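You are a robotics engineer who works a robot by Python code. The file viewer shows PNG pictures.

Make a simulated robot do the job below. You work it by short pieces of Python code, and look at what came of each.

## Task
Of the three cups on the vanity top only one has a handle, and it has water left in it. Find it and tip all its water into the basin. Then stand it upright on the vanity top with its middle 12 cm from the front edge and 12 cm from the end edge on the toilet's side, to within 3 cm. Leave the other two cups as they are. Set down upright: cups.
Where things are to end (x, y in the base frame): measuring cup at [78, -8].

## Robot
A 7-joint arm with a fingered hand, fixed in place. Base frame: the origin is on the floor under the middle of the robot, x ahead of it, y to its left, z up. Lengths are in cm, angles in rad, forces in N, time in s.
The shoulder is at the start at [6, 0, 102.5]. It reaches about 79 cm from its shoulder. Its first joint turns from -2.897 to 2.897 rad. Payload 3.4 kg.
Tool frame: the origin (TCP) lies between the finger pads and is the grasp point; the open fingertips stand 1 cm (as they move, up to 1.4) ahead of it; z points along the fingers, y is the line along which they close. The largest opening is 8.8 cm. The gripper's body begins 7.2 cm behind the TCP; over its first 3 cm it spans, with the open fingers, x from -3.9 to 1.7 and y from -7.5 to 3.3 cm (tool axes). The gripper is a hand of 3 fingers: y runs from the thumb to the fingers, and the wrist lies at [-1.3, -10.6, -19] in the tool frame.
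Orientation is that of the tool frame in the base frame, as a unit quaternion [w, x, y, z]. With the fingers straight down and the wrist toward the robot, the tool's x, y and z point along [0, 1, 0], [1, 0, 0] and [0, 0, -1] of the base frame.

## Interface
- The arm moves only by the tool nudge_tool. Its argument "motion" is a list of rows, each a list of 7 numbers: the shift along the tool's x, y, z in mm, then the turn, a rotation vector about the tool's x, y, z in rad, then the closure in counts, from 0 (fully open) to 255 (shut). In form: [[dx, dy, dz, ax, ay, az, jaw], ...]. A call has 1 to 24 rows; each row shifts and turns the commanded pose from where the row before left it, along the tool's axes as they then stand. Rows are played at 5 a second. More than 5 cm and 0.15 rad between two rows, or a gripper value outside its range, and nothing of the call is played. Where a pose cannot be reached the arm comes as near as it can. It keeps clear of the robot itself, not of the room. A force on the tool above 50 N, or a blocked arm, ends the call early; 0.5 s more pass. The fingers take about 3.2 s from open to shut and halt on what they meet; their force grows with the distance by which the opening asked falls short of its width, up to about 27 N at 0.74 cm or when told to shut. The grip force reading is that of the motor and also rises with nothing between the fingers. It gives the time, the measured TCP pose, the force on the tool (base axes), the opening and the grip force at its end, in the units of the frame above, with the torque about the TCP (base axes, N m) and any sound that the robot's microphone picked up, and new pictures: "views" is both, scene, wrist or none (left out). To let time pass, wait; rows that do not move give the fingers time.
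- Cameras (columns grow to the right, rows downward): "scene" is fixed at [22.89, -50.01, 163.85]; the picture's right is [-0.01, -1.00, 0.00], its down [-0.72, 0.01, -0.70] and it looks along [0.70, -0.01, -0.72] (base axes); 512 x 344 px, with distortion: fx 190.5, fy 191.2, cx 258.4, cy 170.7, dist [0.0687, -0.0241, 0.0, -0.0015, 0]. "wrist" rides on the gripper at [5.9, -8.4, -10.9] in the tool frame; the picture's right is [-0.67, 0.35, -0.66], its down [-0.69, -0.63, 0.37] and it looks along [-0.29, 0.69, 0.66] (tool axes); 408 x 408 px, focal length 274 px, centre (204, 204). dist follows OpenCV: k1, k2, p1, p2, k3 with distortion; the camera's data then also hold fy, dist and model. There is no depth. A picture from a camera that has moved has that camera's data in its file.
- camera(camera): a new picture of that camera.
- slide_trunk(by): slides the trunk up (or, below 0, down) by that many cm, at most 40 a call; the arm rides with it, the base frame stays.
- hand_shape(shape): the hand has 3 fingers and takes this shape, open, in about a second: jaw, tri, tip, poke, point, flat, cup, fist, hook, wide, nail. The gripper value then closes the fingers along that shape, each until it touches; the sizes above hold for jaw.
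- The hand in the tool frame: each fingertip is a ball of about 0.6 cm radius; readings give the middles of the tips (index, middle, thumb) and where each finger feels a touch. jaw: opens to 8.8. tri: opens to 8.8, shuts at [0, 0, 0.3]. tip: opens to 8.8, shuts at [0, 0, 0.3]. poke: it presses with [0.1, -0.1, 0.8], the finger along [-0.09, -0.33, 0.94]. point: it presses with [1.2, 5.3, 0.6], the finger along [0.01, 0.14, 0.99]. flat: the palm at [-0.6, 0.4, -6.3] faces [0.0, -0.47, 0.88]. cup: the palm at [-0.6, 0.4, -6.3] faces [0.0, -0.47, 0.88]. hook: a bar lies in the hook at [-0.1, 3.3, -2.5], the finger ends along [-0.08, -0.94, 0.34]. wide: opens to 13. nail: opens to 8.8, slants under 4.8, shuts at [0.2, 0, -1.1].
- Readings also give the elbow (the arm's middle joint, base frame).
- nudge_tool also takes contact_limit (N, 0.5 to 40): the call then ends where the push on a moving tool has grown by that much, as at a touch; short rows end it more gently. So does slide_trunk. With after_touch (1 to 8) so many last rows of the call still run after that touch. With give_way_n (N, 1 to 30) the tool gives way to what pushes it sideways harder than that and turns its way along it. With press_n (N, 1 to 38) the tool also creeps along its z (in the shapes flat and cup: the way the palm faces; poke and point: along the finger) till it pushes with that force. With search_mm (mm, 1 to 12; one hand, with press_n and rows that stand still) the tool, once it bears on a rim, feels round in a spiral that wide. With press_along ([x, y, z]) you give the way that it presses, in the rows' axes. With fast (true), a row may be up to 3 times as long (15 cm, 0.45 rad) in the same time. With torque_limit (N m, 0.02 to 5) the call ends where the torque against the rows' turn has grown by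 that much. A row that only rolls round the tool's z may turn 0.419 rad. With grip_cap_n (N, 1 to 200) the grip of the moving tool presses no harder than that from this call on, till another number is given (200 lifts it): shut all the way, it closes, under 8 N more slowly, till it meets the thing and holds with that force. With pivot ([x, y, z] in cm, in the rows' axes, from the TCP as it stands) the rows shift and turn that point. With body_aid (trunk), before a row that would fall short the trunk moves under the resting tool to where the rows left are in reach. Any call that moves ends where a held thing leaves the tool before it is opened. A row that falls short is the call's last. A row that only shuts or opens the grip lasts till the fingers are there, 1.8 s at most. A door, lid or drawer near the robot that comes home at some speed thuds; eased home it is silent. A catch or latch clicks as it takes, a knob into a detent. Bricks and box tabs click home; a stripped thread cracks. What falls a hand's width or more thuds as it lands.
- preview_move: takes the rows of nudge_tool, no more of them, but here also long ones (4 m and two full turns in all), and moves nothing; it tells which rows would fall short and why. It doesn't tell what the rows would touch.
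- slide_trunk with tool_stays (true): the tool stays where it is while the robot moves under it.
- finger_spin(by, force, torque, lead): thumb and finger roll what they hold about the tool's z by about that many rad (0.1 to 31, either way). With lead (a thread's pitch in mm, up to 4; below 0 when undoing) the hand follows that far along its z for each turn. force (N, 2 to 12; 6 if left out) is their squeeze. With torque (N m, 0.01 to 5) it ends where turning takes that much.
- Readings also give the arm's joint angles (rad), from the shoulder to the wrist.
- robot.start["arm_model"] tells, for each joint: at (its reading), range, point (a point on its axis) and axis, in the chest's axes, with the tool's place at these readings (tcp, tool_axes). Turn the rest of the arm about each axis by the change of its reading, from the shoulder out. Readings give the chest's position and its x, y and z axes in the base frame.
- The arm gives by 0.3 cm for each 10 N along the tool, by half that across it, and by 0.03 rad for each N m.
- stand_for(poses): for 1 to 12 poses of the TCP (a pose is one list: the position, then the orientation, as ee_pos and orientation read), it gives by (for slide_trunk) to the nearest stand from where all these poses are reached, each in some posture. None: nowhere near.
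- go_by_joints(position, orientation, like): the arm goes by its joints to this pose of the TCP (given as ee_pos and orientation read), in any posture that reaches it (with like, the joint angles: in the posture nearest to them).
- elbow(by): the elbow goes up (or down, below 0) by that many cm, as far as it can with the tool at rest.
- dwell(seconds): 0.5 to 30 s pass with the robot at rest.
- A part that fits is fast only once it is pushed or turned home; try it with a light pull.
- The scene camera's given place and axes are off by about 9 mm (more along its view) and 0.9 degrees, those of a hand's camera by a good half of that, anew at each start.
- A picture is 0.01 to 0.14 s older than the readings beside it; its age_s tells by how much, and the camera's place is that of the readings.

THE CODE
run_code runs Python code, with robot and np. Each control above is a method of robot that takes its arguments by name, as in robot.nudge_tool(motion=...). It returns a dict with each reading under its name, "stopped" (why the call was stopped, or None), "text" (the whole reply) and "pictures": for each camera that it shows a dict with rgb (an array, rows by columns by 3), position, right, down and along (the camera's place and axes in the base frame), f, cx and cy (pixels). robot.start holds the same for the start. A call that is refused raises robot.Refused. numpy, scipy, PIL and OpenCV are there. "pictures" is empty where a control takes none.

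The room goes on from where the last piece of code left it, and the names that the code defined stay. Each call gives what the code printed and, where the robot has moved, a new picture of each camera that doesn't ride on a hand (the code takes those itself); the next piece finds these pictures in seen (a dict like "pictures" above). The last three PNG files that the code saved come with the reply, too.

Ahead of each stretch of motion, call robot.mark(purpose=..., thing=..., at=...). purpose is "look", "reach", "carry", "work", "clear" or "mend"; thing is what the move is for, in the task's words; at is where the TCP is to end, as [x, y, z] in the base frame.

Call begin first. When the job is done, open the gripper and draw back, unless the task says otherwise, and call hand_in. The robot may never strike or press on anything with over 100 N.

Request:
begin()

```text
The code runs in /workdir/runs/start0.
clock: 0.0
ee_pos: [40.88, -3.43, 116.36]
orientation: [0.0, 0.707, 0.707, 0.0]
ft_force: [0.2, 0.8, -0.7]
wrist_torque: [-0.02, 0.03, -0.01]
gripper_width: 8.77
grasp_force: 0.1
shape: jaw
fingertips: [[0.53, 4.96, 0.22], [-0.87, 4.96, 0.25], [-0.04, -5.03, 0.09]]
joint angles: [0.152, -0.344, -0.031, 1.794, 0.115, 1.058, -0.208]
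elbow: [0.54, 0.81, 128.17]
trunk travel left (down, up): [-49.8, 9.2]
chest position: [-0.1, -0.02, 102.47]
chest axes: [[1.0, 0.0, 0.0007], [0.0, 1.0, -0.0005], [-0.0007, 0.0005, 1.0]]
at 0 s; pictures: scene
```

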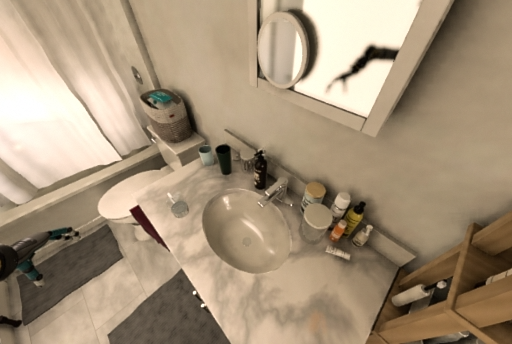

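```python
from PIL import Image
import cv2
print(robot.start.keys())
print(robot.start['text'])
print(robot.start['arm_model'])
p=robot.camera(camera='scene')['pictures']['scene']
print({k:v for k,v in p.items() if k!='rgb'})
S0=p
Image.fromarray(p['rgb']).resize((1536,1032),Image.LANCZOS).save('s.png')
Image.fromarray(p['rgb'][120:260,120:300]).resize((1440,1120),Image.BICUBIC).save('s2.png')
w=robot.camera(camera='wrist')['pictures']['wrist']
W0=w
print({k:v for k,v in w.items() if k!='rgb'})
Image.fromarray(w['rgb']).resize((1020,1020),Image.LANCZOS).save('w.png')
```

```text
dict_keys(['stopped', 'text', 'clock', 'ee_pos', 'orientation', 'ft_force', 'wrist_torque', 'gripper_width', 'grasp_force', 'shape', 'fingertips', 'joint angles', 'elbow', 'trunk travel left (down, up)', 'chest position', 'chest axes', 'pictures', 'arm_model'])
clock: 0.0
ee_pos: [40.88, -3.43, 116.36]
orientation: [0.0, 0.707, 0.707, 0.0]
ft_force: [0.2, 0.8, -0.7]
wrist_torque: [-0.02, 0.03, -0.01]
gripper_width: 8.77
grasp_force: 0.1
shape: jaw
fingertips: [[0.53, 4.96, 0.22], [-0.87, 4.96, 0.25], [-0.04, -5.03, 0.09]]
joint angles: [0.152, -0.344, -0.031, 1.794, 0.115, 1.058, -0.208]
elbow: [0.54, 0.81, 128.17]
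trunk travel left (down, up): [-49.8, 9.2]
chest position: [-0.1, -0.02, 102.47]
chest axes: [[1.0, 0.0, 0.0007], [0.0, 1.0, -0.0005], [-0.0007, 0.0005, 1.0]]
{'at': [0.15115, -0.34366, -0.03159, 1.7935, 0.11484, 1.05715, -0.20787], 'range': [[-2.86234, 2.86234], [-1.46608, 2.05949], [-2.56563, 2.56563], [0.03491, 2.56563], [-2.86234, 2.86234], [-2.00713, 2.00713], [-3.00197, 3.00197]], 'point': [[6.06, -0.04, -15.32], [6.07, -0.05, 0.03], [3.47, 0.34, 7.39], [0.59, 0.66, 25.7], [9.88, -1.09, 30.29], [30.5, -4.89, 32.82], [34.71, -4.88, 27.23]], 'axis': [[-0.0007, 0.0005, -1.0], [0.1505, 0.9886, 0.0004], [-0.3324, 0.0502, 0.9418], [0.1799, 0.9836, 0.011], [0.9764, -0.1799, 0.1197], [0.1649, 0.9784, 0.1247], [0.6013, 0.0004, -0.799]], 'slides': [False, False, False, False, False, False, False], 'tcp': [41.08, -3.61, 13.84], 'tool_axes': [[0.0, 1.0, 0.0005], [1.0, 0.0, -0.0006], [-0.0006, 0.0005, -1.0]]}
{'position': array([ 22.89, -50.01, 163.85]), 'right': array([-0.0089, -1.    ,  0.    ]), 'down': array([-0.7163,  0.0064, -0.6978]), 'along': array([ 0.6978, -0.0062, -0.7163]), 'f': 190.5, 'cx': 258.4, 'cy': 170.7, 'fy': 191.2, 'dist': array([ 0.0687, -0.0241,  0.    , -0.0015,  0.    ]), 'model': 'radial', 'age_s': 0.098}
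{'position': array([ 32.57,   2.51, 127.3 ]), 'right': array([ 0.3484, -0.6694,  0.6561]), 'down': array([-0.6288, -0.686 , -0.366 ]), 'along': array([ 0.6951, -0.285 , -0.6599]), 'f': 274.1, 'cx': 204.0, 'cy': 204.0, 'age_s': 0.097}
at 0 s; pictures: s.png, s2.png, w.png
```

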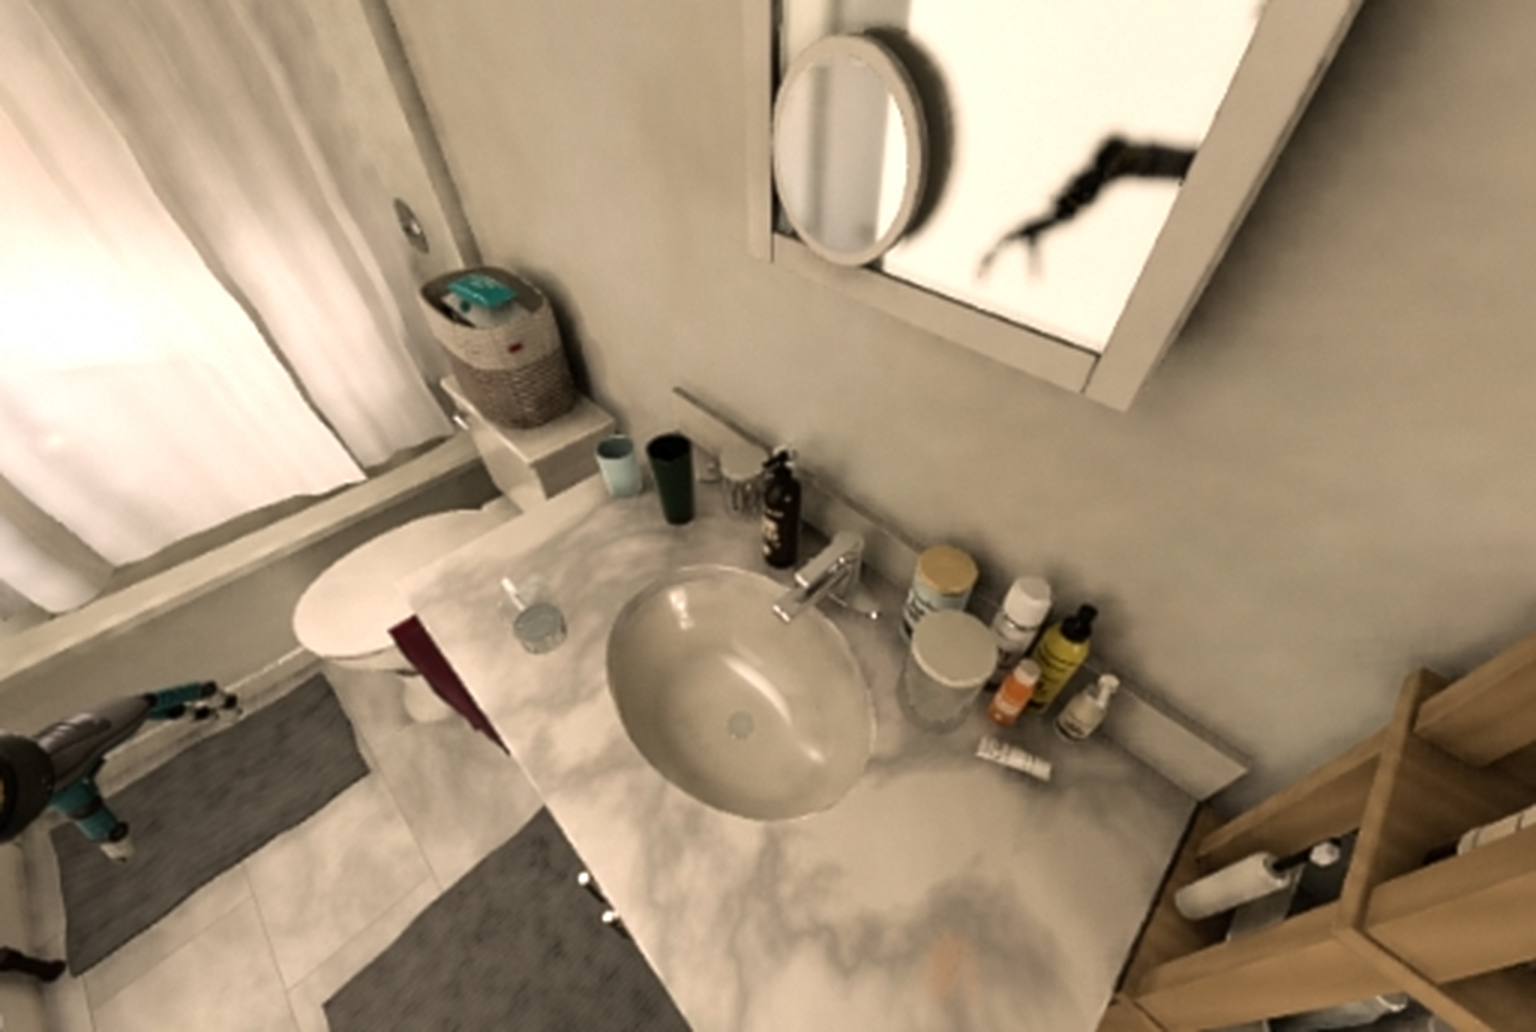

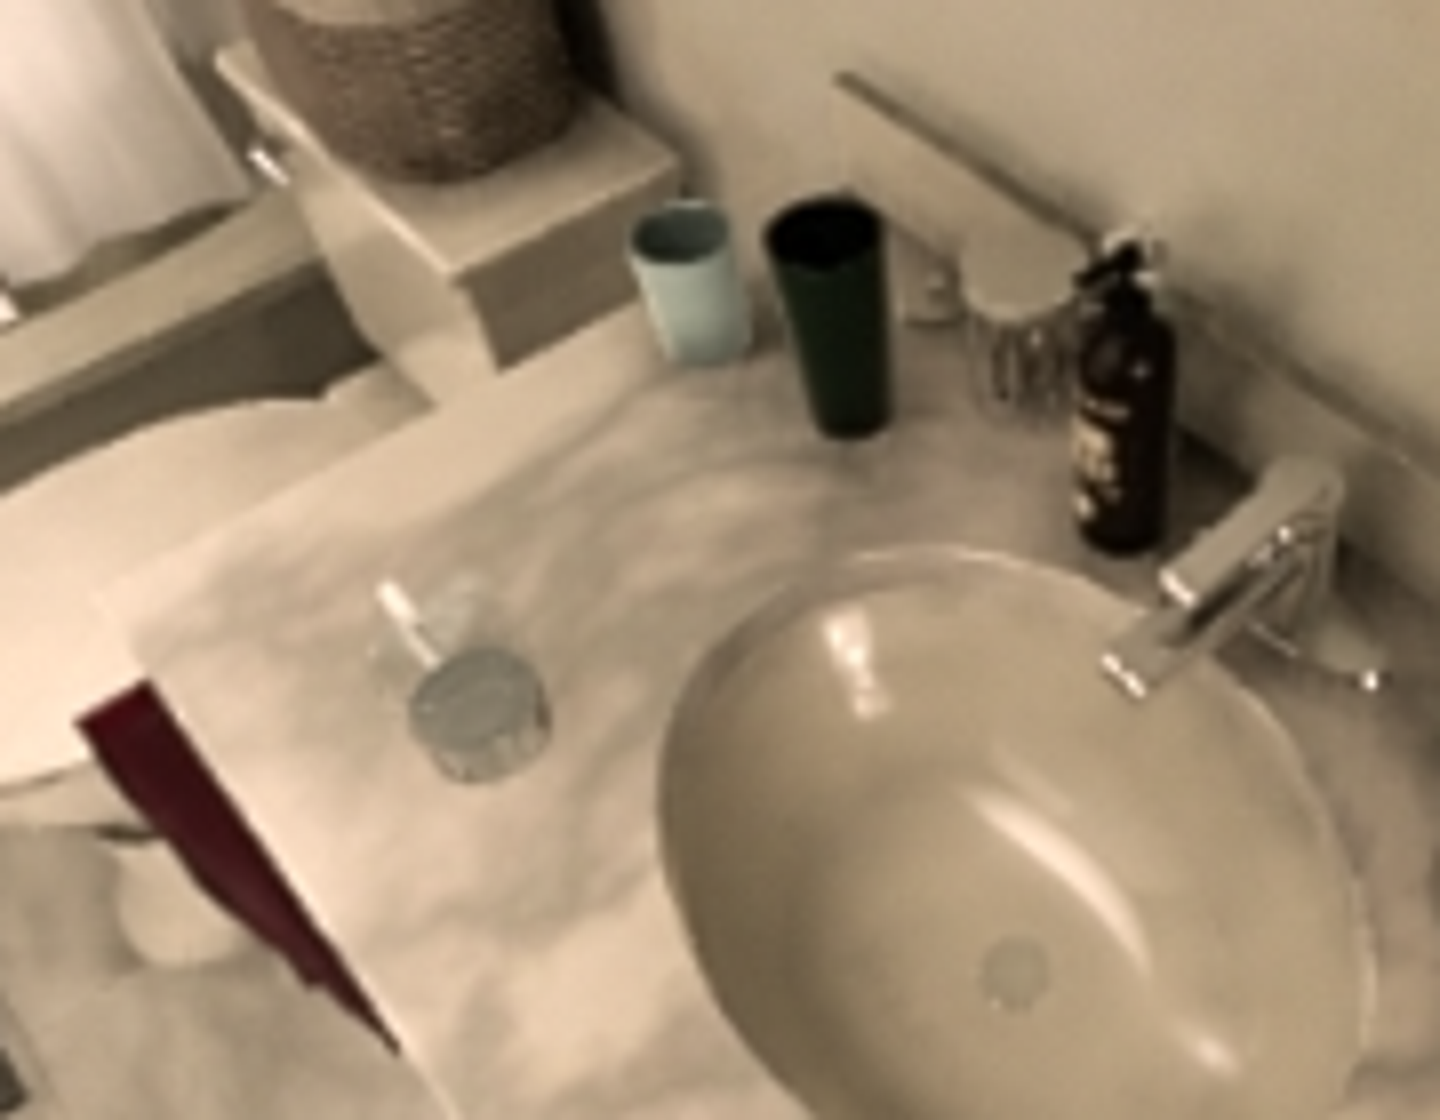

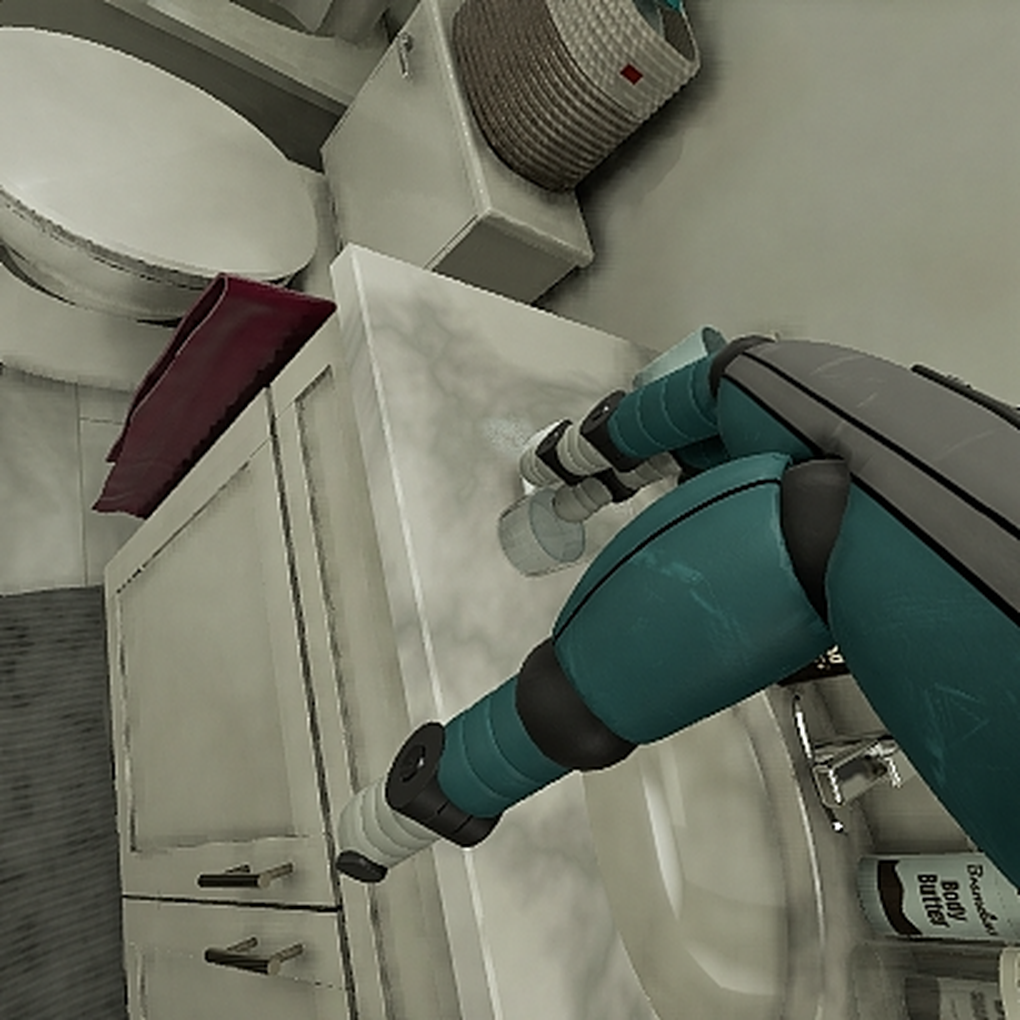

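```python
from scipy.spatial.transform import Rotation as Rot
np.set_printoptions(precision=3,suppress=True,linewidth=150)
def camR(c):
    return np.array([c['right'],c['down'],c['along']]).T
def Kof(c): return np.array([[c['f'],0,c['cx']],[0,c.get('fy',c['f']),c['cy']],[0,0,1.]])
def ray(c,u,v):
    d=np.array(c.get('dist',np.zeros(5)),float)
    xy=cv2.undistortPoints(np.array([[[u,v]]],float),Kof(c),d)[0,0]
    r=camR(c)@np.array([xy[0],xy[1],1]);return r/np.linalg.norm(r)
def proj(c,P):
    P=np.atleast_2d(np.array(P,float))
    Q=(P-c['position'])@camR(c)
    d=np.array(c.get('dist',np.zeros(5)),float)
    return cv2.projectPoints(Q,np.zeros(3),np.zeros(3),Kof(c),d)[0][:,0]
def onz(c,u,v,z):
    r=ray(c,u,v);return c['position']+r*(z-c['position'][2])/r[2]
def tri(obs):
    A=np.zeros((3,3));b=np.zeros(3)
    for c,u,v in obs:
        r=ray(c,u,v);M=np.eye(3)-np.outer(r,r);A+=M;b+=M@c['position']
    P=np.linalg.solve(A,b)
    return P,[np.linalg.norm(np.cross(P-c['position'],ray(c,u,v))) for c,u,v in obs]
def crop(c,x0,y0,x1,y1,s,name,pts=None,gain=None):
    a=c['rgb'][y0:y1,x0:x1].astype(float)
    if gain:
        lo,hi=np.percentile(a,[0.5,99.8]); a=np.clip((a-lo)/(hi-lo)*255,0,255)
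    im=np.array(Image.fromarray(a.astype(np.uint8)).resize(((x1-x0)*s,(y1-y0)*s),Image.BICUBIC))
    for x in range((x0//10+1)*10,x1,10):
        X=int((x-x0+.5)*s);cv2.line(im,(X,0),(X,8),(255,0,0),1);cv2.putText(im,str(x),(X-12,20),0,0.4,(255,0,0),1)
    for y in range((y0//10+1)*10,y1,10):
        Y=int((y-y0+.5)*s);cv2.line(im,(0,Y),(8,Y),(255,0,0),1);cv2.putText(im,str(y),(10,Y+4),0,0.4,(255,0,0),1)
    if pts is not None:
        for u,v in pts: cv2.circle(im,(int((u-x0+.5)*s),int((v-y0+.5)*s)),1,(255,0,0),-1)
    Image.fromarray(im).save(name)
def avg(cam,n=8):
    ps=[robot.camera(camera=cam)['pictures'][cam] for i in range(n)]
    c=dict(ps[0]);c['rgb']=np.mean([q['rgb'].astype(float) for q in ps],0);return c
S0=avg('scene');W0=avg('wrist')
print(tri([(S0,131,194.2),(W0,139.7,96.8)]))
print('towel',tri([(S0,138.2,204.6),(W0,134,121)]),tri([(S0,129,209.8),(W0,87.5,108.7)]))
print('tank',tri([(S0,176,153.5),(W0,195,84)]))
print('tag',tri([(S0,171.7,115.5),(W0,252,29)]))
crop(S0,155,180,200,225,24,'a.png',gain=1)
crop(W0,180,150,270,240,12,'b.png',gain=1)
```

```text
(array([80.673, 10.269, 89.443]), [np.float64(0.2745750881180956), np.float64(0.2745750881181097)])
towel (array([77.792,  7.576, 85.704]), [np.float64(0.7426986553113651), np.float64(0.742698655311355)]) (array([80.836, 17.481, 75.894]), [np.float64(0.18452594627255448), np.float64(0.18452594627256325)])
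tank (array([124.872,   5.994,  76.899]), [np.float64(0.23237503370660803), np.float64(0.23237503370660317)])
tag (array([137.07 ,   5.503,  98.817]), [np.float64(0.43486420777797663), np.float64(0.4348642077779563)])
at 0 s; pictures: a.png, b.png
```

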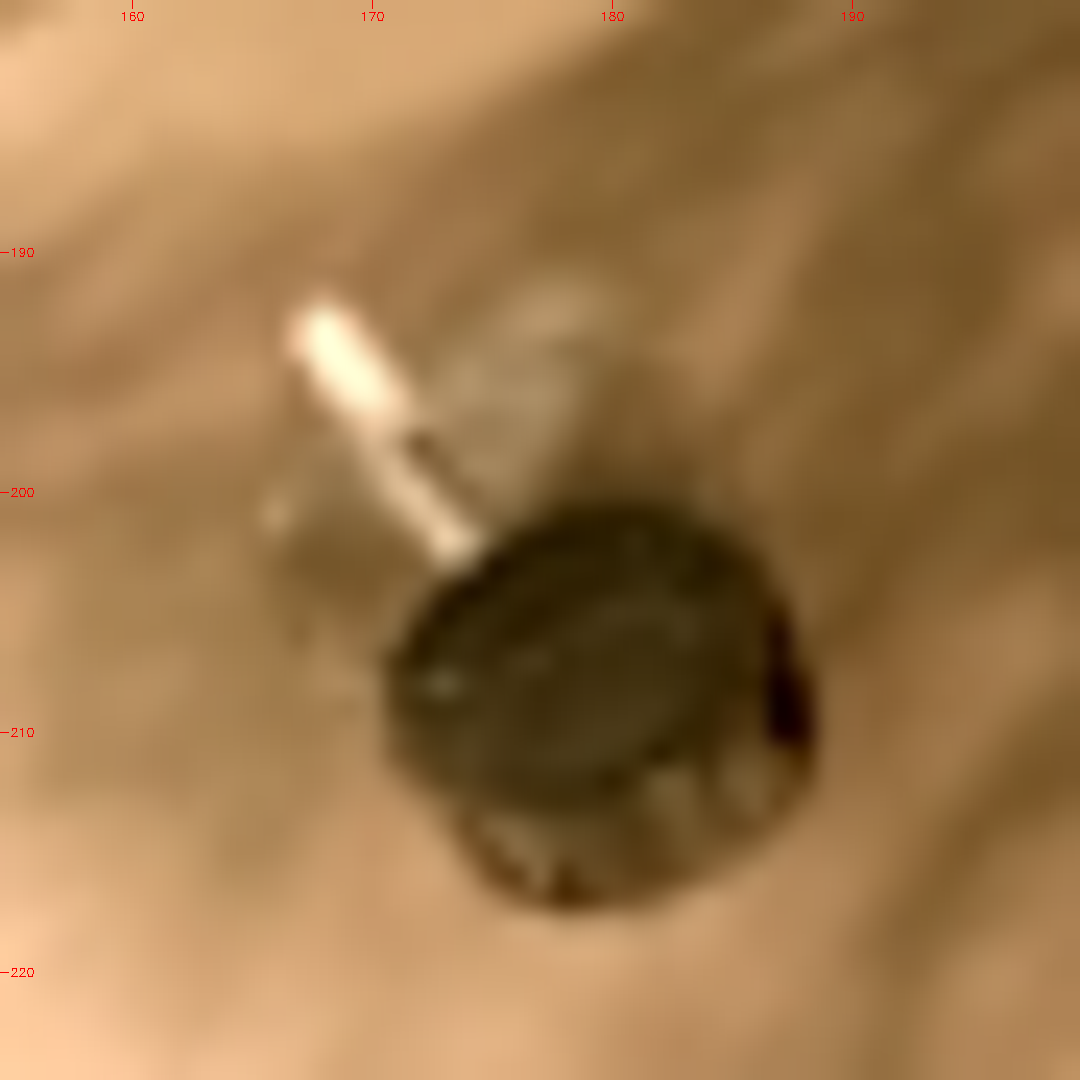

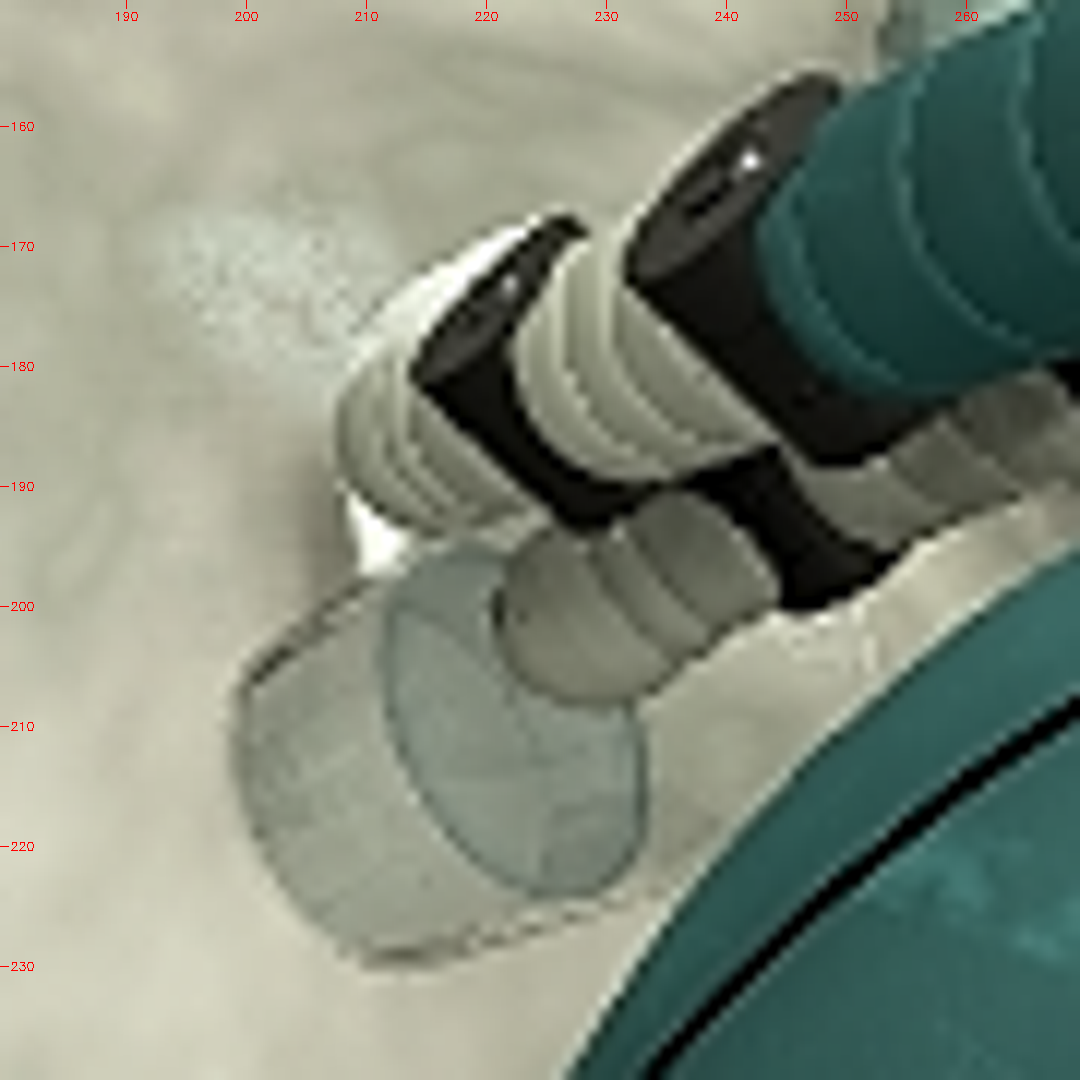

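```python
print('ellipse centre',tri([(S0,179,206.8),(W0,222.3,209.3)]))
for z in (86,88,89.4):
    print('z',z)
    print(' corner',onz(S0,131,194.2,z),onz(W0,139.7,96.8,z))
    print(' front',onz(S0,231,343,z),onz(S0,170,251,z),onz(W0,500/2.5,1015/2.5,z),onz(W0,440/2.5,710/2.5,z))
    print(' end',onz(S0,198,158.5,z),onz(W0,650/2.5,348/2.5,z))
    print(' cupbase',onz(S0,181,211,z),onz(W0,209.5,216.5,z))
    print(' basin',[onz(S0,u/3,v/3,z)[:2] for u,v in [(607,660),(700,566),(820,610),(876,725),(780,820),(660,760)]])
    print(' cups',onz(S0,208,162,z),onz(S0,226,171,z))
print('tap',tri([(S0,260.3,204),(W0,838/2.5,826/2.5)]))
print(proj(S0,[78,-8,88]))
crop(S0,140,170,220,235,14,'a.png')
crop(W0,160,120,290,250,8,'b.png')
```

```text
ellipse centre (array([ 70.469, -16.093,  93.483]), [np.float64(0.2981537884796561), np.float64(0.29815378847962654)])
z 86
 corner [83.035 12.761 86.   ] [85.485 11.151 86.   ]
 front [ 27.473 -41.959  86.   ] [ 54.567 -15.13   86.   ] [ 42.535 -31.824  86.   ] [ 56.148 -18.138  86.   ]
 end [109.292 -14.351  86.   ] [118.58  -21.893  86.   ]
 cupbase [ 72.827 -14.268  86.   ] [ 74.492 -18.016  86.   ]
 basin [array([ 67.949, -25.077]), array([ 85.809, -37.496]), array([ 76.5  , -57.783]), array([ 57.55 , -64.312]), array([ 45.842, -50.835]), array([ 53.187, -35.042])]
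 cups [106.178 -20.846  86.   ] [ 98.656 -32.275  86.   ]
z 88
 corner [81.49  11.149 88.   ] [82.923 10.733 88.   ]
 front [ 27.355 -42.166  88.   ] [ 53.753 -16.026  88.   ] [ 42.053 -30.161  88.   ] [ 55.006 -17.138  88.   ]
 end [107.072 -15.267  88.   ] [114.415 -20.711  88.   ]
 cupbase [ 71.544 -15.186  88.   ] [ 72.462 -17.022  88.   ]
 basin [array([ 66.792, -25.717]), array([ 84.193, -37.817]), array([ 75.123, -57.583]), array([ 56.66 , -63.944]), array([ 45.252, -50.814]), array([ 52.409, -35.426])]
 cups [104.038 -21.595  88.   ] [ 96.71  -32.731  88.   ]
z 89.4
 corner [80.409 10.02  89.4  ] [81.129 10.44  89.4  ]
 front [ 27.273 -42.311  89.4  ] [ 53.183 -16.653  89.4  ] [ 41.715 -28.997  89.4  ] [ 54.207 -16.438  89.4  ]
 end [105.519 -15.908  89.4  ] [111.499 -19.884  89.4  ]
 cupbase [ 70.646 -15.829  89.4  ] [ 71.041 -16.326  89.4  ]
 basin [array([ 65.981, -26.166]), array([ 83.062, -38.042]), array([ 74.159, -57.443]), array([ 56.037, -63.687]), array([ 44.839, -50.799]), array([ 51.864, -35.695])]
 cups [102.54 -22.12  89.4 ] [ 95.347 -33.05   89.4  ]
tap (array([ 66.969, -51.392,  97.659]), [np.float64(1.0257413734379783), np.float64(1.0257413734379839)])
[[169.424 199.511]]
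at 0 s; pictures: a.png, b.png
```

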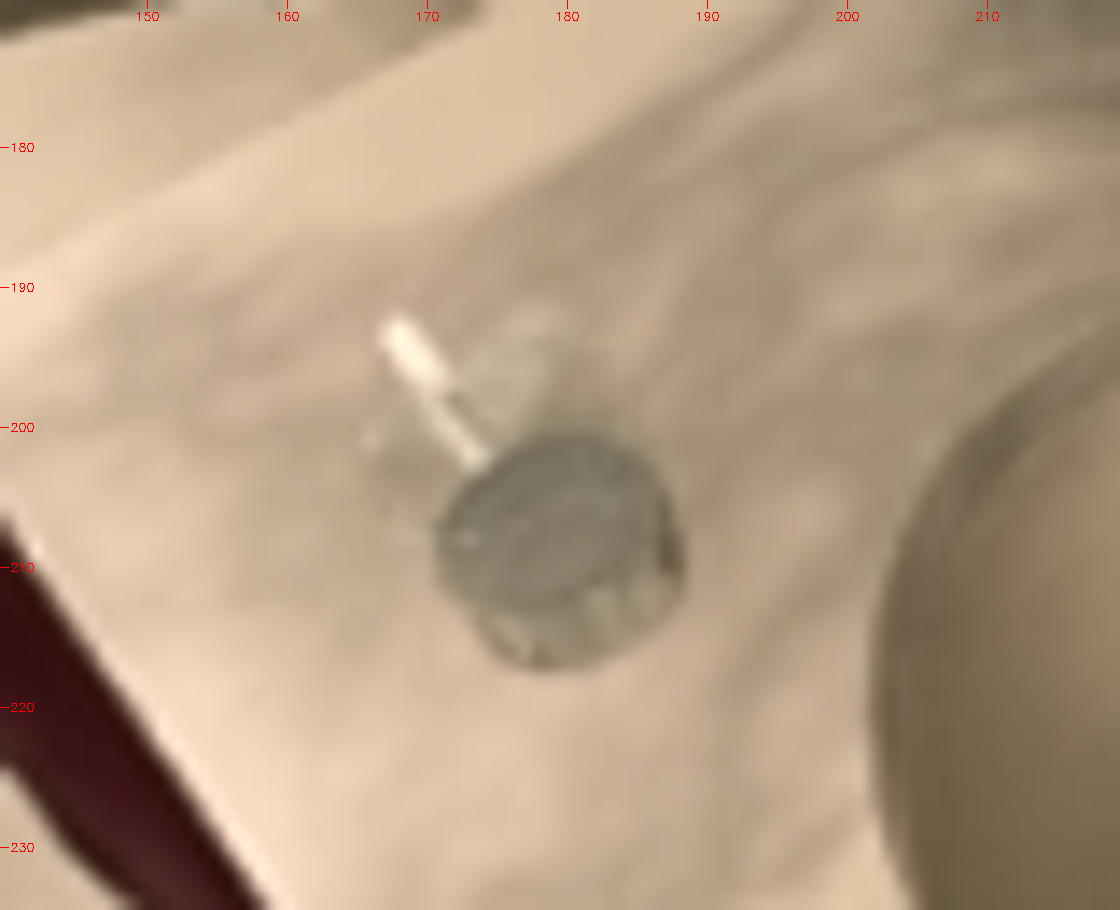

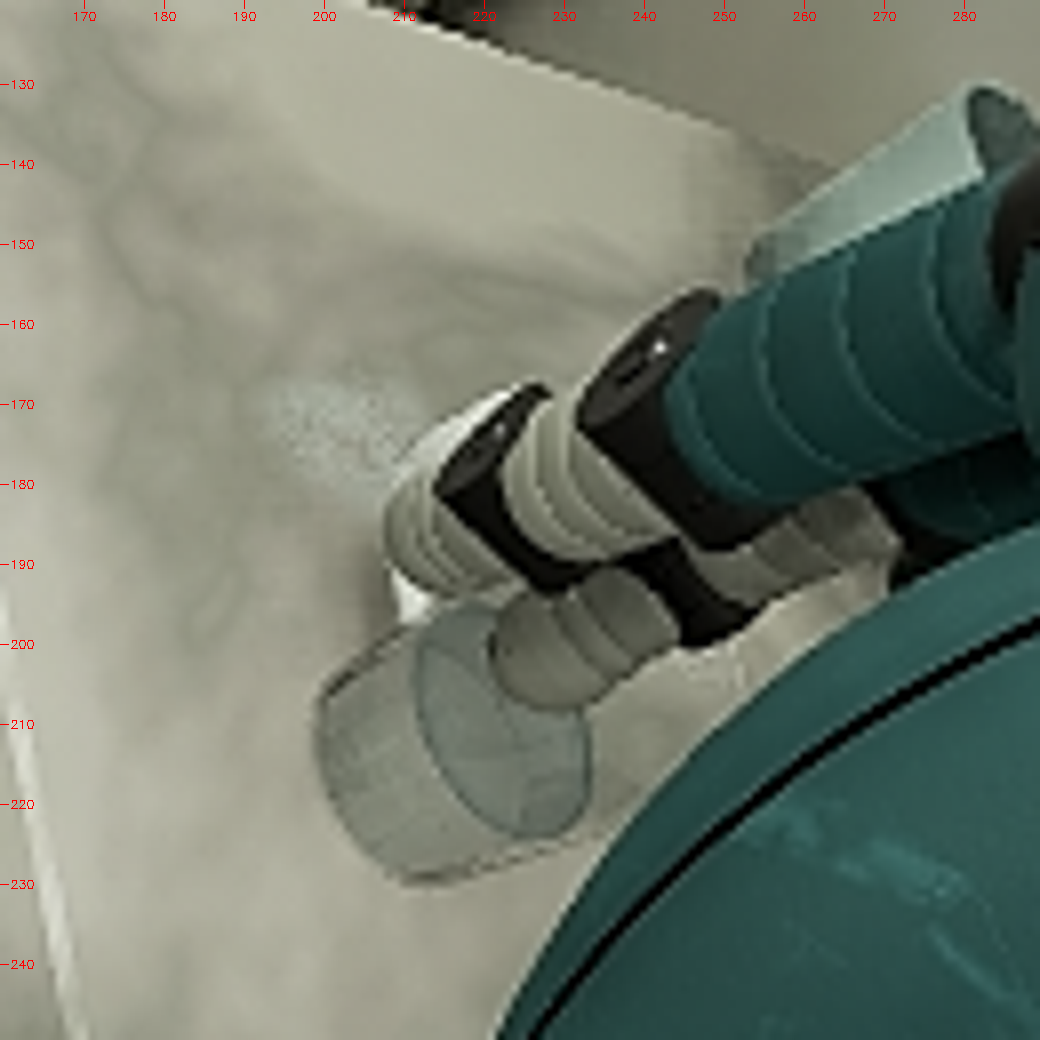

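```python
from scipy.optimize import least_squares
from scipy.spatial.transform import Slerp
AM=robot.start['arm_model']
lo,hi=np.array(AM['range']).T
def fk(q,chest=np.array([-0.1,-0.02,102.47]),full=False):
    R=np.eye(3);t=np.zeros(3);pts=[]
    for i in range(7):
        p=np.array(AM['point'][i]);a=np.array(AM['axis'][i]);a=a/np.linalg.norm(a)
        pts.append(R@p+t+chest)
        Ri=Rot.from_rotvec(a*(q[i]-AM['at'][i])).as_matrix()
        t=R@(p-Ri@p)+t;R=R@Ri
    P=R@np.array(AM['tcp'])+t+chest;Rt=R@np.array(AM['tool_axes']).T
    return (P,Rt,pts) if full else (P,Rt)
def ik(P,R,q0,w=0.3,chest=np.array([-0.1,-0.02,102.47])):
    def f(q):
        p,r=fk(q,chest)
        return np.r_[p-P,30*Rot.from_matrix(r.T@R).as_rotvec(),w*(q-q0)]
    s=least_squares(f,np.clip(q0,lo+1e-3,hi-1e-3),bounds=(lo,hi));return s.x,np.linalg.norm(s.fun[:6])
def q2R(q): return Rot.from_quat([q[1],q[2],q[3],q[0]]).as_matrix()
def R2q(R):
    x=Rot.from_matrix(R).as_quat();return [x[3],x[0],x[1],x[2]]
def side(az,pitch):
    a,p=np.radians([az,pitch])
    z=np.array([np.cos(a)*np.cos(p),np.sin(a)*np.cos(p),-np.sin(p)]);y=np.array([np.sin(a),-np.cos(a),0])
    return np.array([np.cross(y,z),y,z]).T
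def Rz(d): return Rot.from_euler('z',d,degrees=True).as_matrix()
def tiltR(az,deg):
    a=np.radians(az);return Rot.from_rotvec(np.array([-np.sin(a),np.cos(a),0])*np.radians(deg)).as_matrix()
def rows_of(P0,R0,poses,jaw):
    rows=[]
    for i,(P,R) in enumerate(poses):
        j=jaw[i] if hasattr(jaw,'__len__') else jaw
        rows.append([float(x) for x in np.r_[R0.T@(np.array(P)-P0)*10,Rot.from_matrix(R0.T@R).as_rotvec(),j]]);P0,R0=np.array(P),R
    return rows
def line(P0,R0,P1,R1,n,ease=False):
    sl=Slerp([0,1],Rot.from_matrix([R0,R1]));o=[]
    for i in range(1,n+1):
        s=i/n
        if ease: s=0.5*s+0.5*(3*s*s-2*s**3)
        o.append((np.array(P0)*(1-s)+np.array(P1)*s,sl(min(s,1)).as_matrix()))
    return o
P0=np.array(robot.start['ee_pos']);R0=q2R(robot.start['orientation']);q0=np.array(robot.start['joint angles'])
C=np.array([70.3,-16.1,95])
for az in (-8,10,25,45):
  for pit in (15,30):
    Rg=side(az,pit);pre=C-11*Rg[:,2]+[0,0,2]
    q=q0
    for P,R in line(P0,R0,pre,Rg,10)+line(pre,Rg,C,Rg,3): q,e=ik(P,R,q)
    qg=q;print(az,pit,'grasp',q,round(e,2))
    for d,yaw in ((-90,-10),(-120,0),(-120,20),(55,-10)):
        q=qg;up=C+[0,0,8];Rp=side(yaw,pit);B=np.array([64,-38 if d<0 else -48,101])
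        for P,R in line(C,Rg,up,Rg,2)+line(up,Rg,B,Rp,5)+[(B,tiltR(yaw+d,t)@Rp) for t in range(10,121,10)]: q,e=ik(P,R,q)
        print('    pour',d,yaw,q,round(e,2),'wrist',fk(q,full=True)[2][5])
Rg=side(10,20);pre=C-11*Rg[:,2]+[0,0,2]
r=robot.preview_move(motion=rows_of(P0,R0,[(pre,Rg),(C,Rg)],0));print(r)
```

```text
-8 15 grasp [ 0.259  0.882  0.278  1.439  0.991 -0.941  0.577] 0.0
    pour -90 -10 [ 0.981  1.459  1.504  0.249  2.726 -1.195 -0.72 ] 0.28 wrist [ 43.961 -42.84  108.279]
    pour -120 0 [ 1.429  1.719  1.624  1.386  0.007 -0.229  1.786] 0.0 wrist [ 43.864 -29.972  99.012]
    pour -120 20 [1.399 1.562 1.441 1.111 0.314 0.38  1.679] 0.0 wrist [ 42.333 -37.342  99.011]
    pour 55 -10 [ 0.329  1.197 -0.573  0.861  0.878 -0.535 -0.957] 0.0 wrist [ 51.87  -29.927 100.906]
-8 30 grasp [ 2.501 -1.312  1.836  1.346  0.528  0.3    2.028] 0.0
    pour -90 -10 [ 2.862 -1.424  1.571  1.71   2.654  1.636  1.917] 17.53 wrist [ 39.423 -26.526 106.131]
    pour -120 0 [ 2.862 -1.282  1.771  1.694  2.862  1.15   1.605] 9.35 wrist [ 40.839 -25.411 103.17 ]
    pour -120 20 [ 2.862 -1.324  1.737  1.738  2.862  1.435  1.63 ] 14.14 wrist [ 39.321 -26.018 102.828]
    pour 55 -10 [ 2.862 -1.466  1.756  1.367 -1.713  0.397  2.351] 8.9 wrist [ 49.661 -21.424 100.101]
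10 15 grasp [-0.672  1.598 -1.484  1.582  2.862  0.437  0.084] 0.0
    pour -90 -10 [ 0.749  1.37  -0.767  0.251  1.871  1.332  2.26 ] 0.28 wrist [ 43.958 -42.846 108.266]
    pour -120 0 [ 0.185  1.038 -0.737  1.387  2.785  0.939  1.24 ] 0.0 wrist [ 43.865 -29.969  99.013]
    pour -120 20 [ 0.346  1.223 -0.869  1.111  2.58   1.281  1.532] 0.0 wrist [ 42.333 -37.341  99.011]
    pour 55 -10 [ 0.11   1.648 -1.661  0.861  1.503 -0.133 -0.479] 0.0 wrist [ 51.871 -29.926 100.91 ]
10 30 grasp [ 0.12   0.726 -0.089  1.505  0.982 -0.362  0.489] 0.0
    pour -90 -10 [ 1.007  1.507  1.519  0.241  2.859 -1.31  -0.969] 3.24 wrist [ 42.728 -44.169 105.682]
    pour -120 0 [1.13  1.11  0.633 1.226 1.915 0.687 0.679] 0.0 wrist [ 42.822 -34.528  97.353]
    pour -120 20 [1.072 1.364 0.654 0.683 1.185 0.989 1.345] 0.0 wrist [ 42.913 -41.984  97.349]
    pour 55 -10 [ 0.405  1.415 -0.448  0.486  1.182 -0.743 -1.511] 0.0 wrist [ 55.351 -28.29   97.762]
25 15 grasp [-0.238  0.975 -0.786  1.56   2.862  0.67  -0.901] 0.45
    pour -90 -10 [ 0.978  1.442  1.374  0.249  2.862 -1.19  -0.735] 0.28 wrist [ 43.961 -42.839 108.279]
    pour -120 0 [0.68  0.882 0.018 1.386 2.556 0.768 0.804] 0.0 wrist [ 43.866 -29.967  99.016]
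    pour -120 20 [ 0.619  1.055 -0.316  1.111  2.188  1.106  1.335] 0.0 wrist [ 42.332 -37.34   99.012]
    pour 55 -10 [ 0.143  1.787 -1.949  0.861  2.453 -0.016 -1.137] 0.0 wrist [ 51.873 -29.926 100.906]
25 30 grasp [-0.035  0.777 -0.46   1.507  2.642  0.309 -1.144] 0.0
    pour -90 -10 [ 1.007  1.507  1.517  0.241  2.861 -1.31  -0.969] 3.24 wrist [ 42.728 -44.169 105.682]
    pour -120 0 [ 1.415  1.829  1.738  1.226  2.732 -0.147 -1.235] 0.0 wrist [ 42.821 -34.534  97.365]
    pour -120 20 [0.926 1.298 0.215 0.683 1.61  1.119 1.319] 0.0 wrist [ 42.913 -41.983  97.349]
    pour 55 -10 [ 0.304  1.5   -0.954  0.486  1.661 -0.633 -1.485] 0.0 wrist [ 55.352 -28.29   97.763]
45 15 grasp [ 0.376  0.911 -0.127  1.353  2.204  0.753 -0.966] 0.0
    pour -90 -10 [ 0.978  1.442  1.374  0.249  2.862 -1.19  -0.735] 0.28 wrist [ 43.961 -42.839 108.279]
    pour -120 0 [0.712 0.883 0.065 1.386 2.545 0.757 0.779] 0.0 wrist [ 43.866 -29.967  99.016]
    pour -120 20 [0.837 1.032 0.068 1.111 1.94  0.964 1.246] 0.0 wrist [ 42.332 -37.339  99.013]
    pour 55 -10 [ 0.144  1.788 -1.953  0.861  2.532 -0.015 -1.212] 0.0 wrist [ 51.873 -29.926 100.905]
45 30 grasp [ 0.373  0.827 -0.087  1.327  1.849  0.505 -0.801] 0.0
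    pour -90 -10 [ 1.007  1.507  1.517  0.241  2.861 -1.31  -0.969] 3.24 wrist [ 42.728 -44.169 105.682]
    pour -120 0 [ 1.404  1.882  1.809  1.226  2.419 -0.171 -0.992] 0.0 wrist [ 42.821 -34.532  97.364]
    pour -120 20 [0.853 1.29  0.012 0.683 1.794 1.178 1.328] 0.0 wrist [ 42.913 -41.983  97.349]
    pour 55 -10 [ 0.319  1.83  -2.283  0.486  0.229  0.466  1.224] 0.0 wrist [ 55.356 -28.283  97.775]
{'stopped': None, 'text': 'every row is in reach\nfingertips at the last pose, as now bent (base frame): [[71.6, -21.0, 95.4], [71.3, -21.1, 94.0], [69.6, -11.3, 95.0]]', 'every row is in reach': '', 'fingertips at the last pose, as now bent (base frame)': [[71.6, -21.0, 95.4], [71.3, -21.1, 94.0], [69.6, -11.3, 95.0]], 'pictures': {}}
at 0 s; pictures: scene
```

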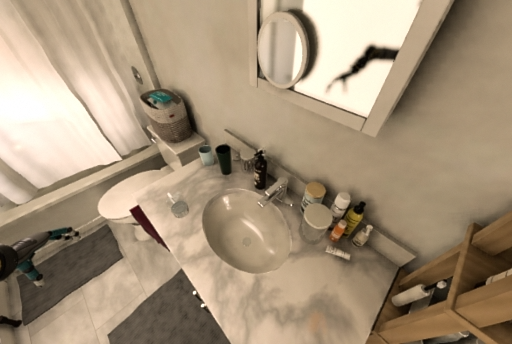

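```python
def jac(q,chest):
    p,r=fk(q,chest);J=np.zeros((6,7))
    for i in range(7):
        d=q.copy();d[i]+=1e-5;p2,r2=fk(d,chest)
        J[:,i]=np.r_[p2-p,30*Rot.from_matrix(r2@r.T).as_rotvec()]/1e-5
    return p,r,J
def dik(P,R,q,chest=np.array([-0.1,-0.02,102.47])):
    q=q.copy()
    for k in range(6):
        p,r,J=jac(q,chest);e=np.r_[P-p,30*Rot.from_matrix(R@r.T).as_rotvec()]
        if np.linalg.norm(e)<0.02:break
        q=np.clip(q+J.T@np.linalg.solve(J@J.T+2*np.eye(6),e),lo,hi)
    return q,np.linalg.norm(e)
for az,pit,d,yaw in ((0,20,-125,0),(10,20,-125,5),(20,20,-125,5),(10,20,-100,0),(-5,20,-130,-10),(10,20,-145,5)):
    Rg=side(az,pit);pre=C-11*Rg[:,2]+[0,0,2]
    up=C+[0,0,7];Rp=side(yaw,pit);B=np.array([65,-37,101]);T=np.array([78,-8,95])
    way=[(pre,Rg),(C,Rg),(up,Rg),(B,Rp),(B,tiltR(yaw+d,60)@Rp),(B,tiltR(yaw+d,120)@Rp),(B,Rp),(T+[0,0,5],side(max(az,10),pit)),(T,side(max(az,10),pit))]
    print(az,pit,d,yaw,robot.preview_move(motion=rows_of(P0,R0,way,0))['text'][:300])
    q=q0;Pp,Rq=P0,R0
    for k,(P1,R1) in enumerate(way):
        for P,R in line(Pp,Rq,P1,R1,8): q,e=dik(P,R,q)
        Pp,Rq=P1,R1
        if k in(1,3,4,5,8):
            pts=fk(q,full=True)[2];print('   ',k,q,round(e,2),'el',pts[3].round(),'wr',pts[5].round())
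```

```text
0 20 -125 0 every row is in reach
fingertips at the last pose, as now bent (base frame): [[79.3, -12.9, 95.4], [79.0, -13.0, 94.0], [77.3, -3.2, 95.0]]
    1 [ 0.143  0.79   0.034  1.508  0.976 -0.671  0.638] 0.0 el [ 27.  -3. 118.] wr [ 52.  -6. 100.]
    3 [ 0.648  0.745  0.109  1.368  0.437 -0.297  0.894] 0.0 el [ 22. -12. 119.] wr [ 47. -26. 106.]
    4 [ 1.272  1.122  1.018  1.377 -0.051 -0.315  1.579] 0.0 el [ 16. -22. 112.] wr [ 45. -29. 102.]
    5 [ 1.357  1.827  1.679  1.358 -0.393 -0.32   1.975] 0.0 el [ 15. -24.  96.] wr [ 46. -28.  97.]
    8 [-0.044  1.011 -0.099  1.105  1.188 -0.482  0.445] 0.01 el [ 30.   1. 113.] wr [ 58.  -1. 100.]
10 20 -125 5 every row is in reach
fingertips at the last pose, as now bent (base frame): [[79.3, -12.9, 95.4], [79.0, -13.0, 94.0], [77.3, -3.2, 94.9]]
    1 [-2.178 -1.196 -1.987  1.568  0.46  -0.896  0.061] 0.0 el [ 23. -19. 111.] wr [ 50.  -9. 100.]
    3 [-1.862 -1.114 -1.989  1.355  0.644 -0.472 -0.171] 0.0 el [ 16. -22. 113.] wr [ 46. -28. 106.]
    4 [-1.727 -1.466 -1.647  1.337  0.607 -0.263  0.358] 2.77 el [ 13. -25. 105.] wr [ 44. -31. 104.]
    5 [-1.748 -1.466 -1.654  1.377 -0.703 -0.302  2.511] 11.52 el [ 14. -25. 105.] wr [ 45. -29. 103.]
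    8 [-2.814 -1.09  -2.566  1.106  0.877 -0.724  0.193] 0.01 el [ 30.  -6. 112.] wr [ 58.  -1. 100.]
20 20 -125 5 every row is in reach
fingertips at the last pose, as now bent (base frame): [[80.1, -12.6, 95.4], [79.8, -12.8, 94.0], [76.5, -3.4, 94.9]]
    1 [-0.294  0.935 -0.788  1.575  2.862  0.501 -1.015] 3.09 el [ 28.   4. 116.] wr [ 49. -12. 100.]
    3 [ 0.129  0.893 -0.754  1.355  2.559  0.379 -0.705] 0.0 el [ 27.  -5. 117.] wr [ 46. -28. 106.]
    4 [ 0.507  0.867 -0.271  1.333  2.411  0.619  0.065] 0.0 el [ 25. -12. 117.] wr [ 44. -31. 102.]
    5 [0.687 0.96  0.055 1.328 2.597 0.866 0.666] 0.0 el [ 24. -15. 115.] wr [ 45. -30.  97.]
    8 [-0.455  1.255 -1.031  1.169  2.862  0.207 -0.535] 0.26 el [ 30.   8. 109.] wr [ 57.  -4. 100.]
10 20 -100 0 every row is in reach
fingertips at the last pose, as now bent (base frame): [[79.3, -12.9, 95.4], [79.0, -13.0, 94.0], [77.4, -3.2, 94.9]]
    1 [-2.178 -1.196 -1.987  1.568  0.46  -0.896  0.061] 0.0 el [ 23. -19. 111.] wr [ 50.  -9. 100.]
    3 [-1.892 -1.11  -1.986  1.368  0.653 -0.596 -0.142] 0.0 el [ 17. -22. 113.] wr [ 47. -26. 106.]
    4 [-1.841 -1.347 -1.654  1.058  1.923 -0.609 -0.805] 0.0 el [ 16. -24. 108.] wr [ 45. -35. 110.]
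    5 [-1.956 -1.466 -1.549  0.656  2.769 -0.904 -0.852] 4.78 el [ 19. -23. 105.] wr [ 44. -41. 108.]
    8 [-2.413 -1.466 -1.709  1.359  2.862  1.004 -3.002] 22.67 el [ 28. -15. 105.] wr [ 55.   0. 102.]
-5 20 -130 -10 every row is in reach
fingertips at the last pose, as now bent (base frame): [[79.3, -12.9, 95.4], [79.0, -13.0, 94.0], [77.4, -3.2, 95.0]]
    1 [ 0.692  1.071  0.923  1.458  0.732 -1.109  0.204] 0.0 el [ 26. -13. 113.] wr [ 53.  -4. 100.]
    3 [ 1.067  0.975  0.922  1.349  0.787 -0.736  0.039] 0.0 el [ 19. -19. 115.] wr [ 49. -23. 106.]
    4 [ 1.298  1.379  1.311  1.417  0.149 -0.687  1.051] 0.0 el [ 16. -24. 107.] wr [ 47. -25. 101.]
    5 [ 1.19   1.913  1.748  1.301 -0.537 -0.709  1.932] 0.0 el [ 18. -22.  94.] wr [ 50. -23.  95.]
    8 [ 0.481  1.222  0.92   1.105  0.695 -0.84   0.029] 0.01 el [ 30.  -9. 109.] wr [ 58.  -1. 100.]
10 20 -145 5 every row is in reach
fingertips at the last pose, as now bent (base frame): [[79.3, -12.9, 95.4], [79.0, -13.0, 94.0], [77.4, -3.2, 94.9]]
    1 [-2.178 -1.196 -1.987  1.568  0.46  -0.896  0.061] 0.0 el [ 23. -19. 111.] wr [ 50.  -9. 100.]
    3 [-1.862 -1.114 -1.989  1.355  0.644 -0.472 -0.171] 0.0 el [ 16. -22. 113.] wr [ 46. -28. 106.]
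    4 [-1.818 -1.466 -1.842  1.342 -0.465 -0.592  1.402] 3.09 el [ 16. -24. 104.] wr [ 46. -28.  98.]
    5 [-2.206 -1.466 -2.126  1.042 -0.395 -1.102  2.603] 2.7 el [ 24. -19. 103.] wr [ 53. -23.  92.]
    8 [-2.814 -1.09  -2.566  1.106  0.877 -0.724  0.193] 0.01 el [ 30.  -6. 112.] wr [ 58.  -1. 100.]
at 0 s; pictures: scene
```

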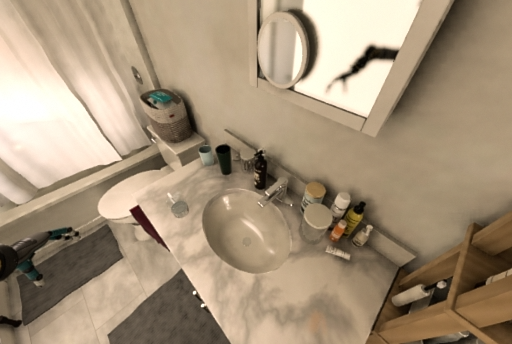

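```python
cur={'P':P0.copy(),'R':R0.copy()}
def go(poses,jaw,views='none',**kw):
    rows=rows_of(cur['P'],cur['R'],poses,jaw)
    a=dict(motion=rows,**kw)
    if views!='none':a['views']=views
    r=robot.nudge_tool(**a)
    if r['stopped'] is None: cur['P'],cur['R']=np.array(poses[-1][0],float),poses[-1][1]
    else: cur['P'],cur['R']=np.array(r['ee_pos']),q2R(r['orientation'])
    print(r['text']);print('cmd',cur['P'],'rot err',Rot.from_matrix(q2R(r['orientation'])@cur['R'].T).as_rotvec())
    return r
Rg=side(0,15);pre=C-13*Rg[:,2]+[0,0,2.5]
poses=line(P0,R0,pre,Rg,19,ease=True)
print(robot.preview_move(motion=rows_of(P0,R0,poses,0))['text'])
robot.mark(purpose='reach',thing='measuring cup',at=[float(x) for x in pre])
r=go(poses,0)
W1=avg('wrist');S1=avg('scene')
crop(W1,0,0,408,408,3,'a.png');crop(S1,60,140,260,300,6,'b.png')
```

```text
every row is in reach
fingertips at the last pose, as now bent (base frame): [[58.2, -21.1, 101.3], [57.9, -21.2, 99.9], [58.0, -11.2, 100.8]]
clock: 4.5
ee_pos: [57.77, -16.13, 100.89]
orientation: [0.002, 0.794, 0.001, 0.608]
ft_force: [0.2, -0.2, 0.1]
wrist_torque: [-0.04, 0.02, -0.01]
gripper_width: 8.79
grasp_force: 0.0
shape: jaw
fingertips: [[0.53, 4.96, 0.22], [-0.87, 4.96, 0.25], [-0.04, -5.03, 0.09]]
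joint angles: [-0.599, 0.438, -0.836, 2.143, 0.67, -0.62, 1.276]
elbow: [18.2, 5.37, 124.96]
joints allow a turn about the tool's z of: [0.524, -2.967]
trunk travel left (down, up): [-49.8, 9.2]
chest position: [-0.06, -0.02, 102.46]
chest axes: [[1.0, 0.0, 0.0003], [0.0, 1.0, -0.0005], [-0.0003, 0.0005, 1.0]]
cmd [ 57.743 -16.1   100.865] rot err [-0.004  0.002 -0.001]
at 4 s; pictures: scene, a.png, b.png
```

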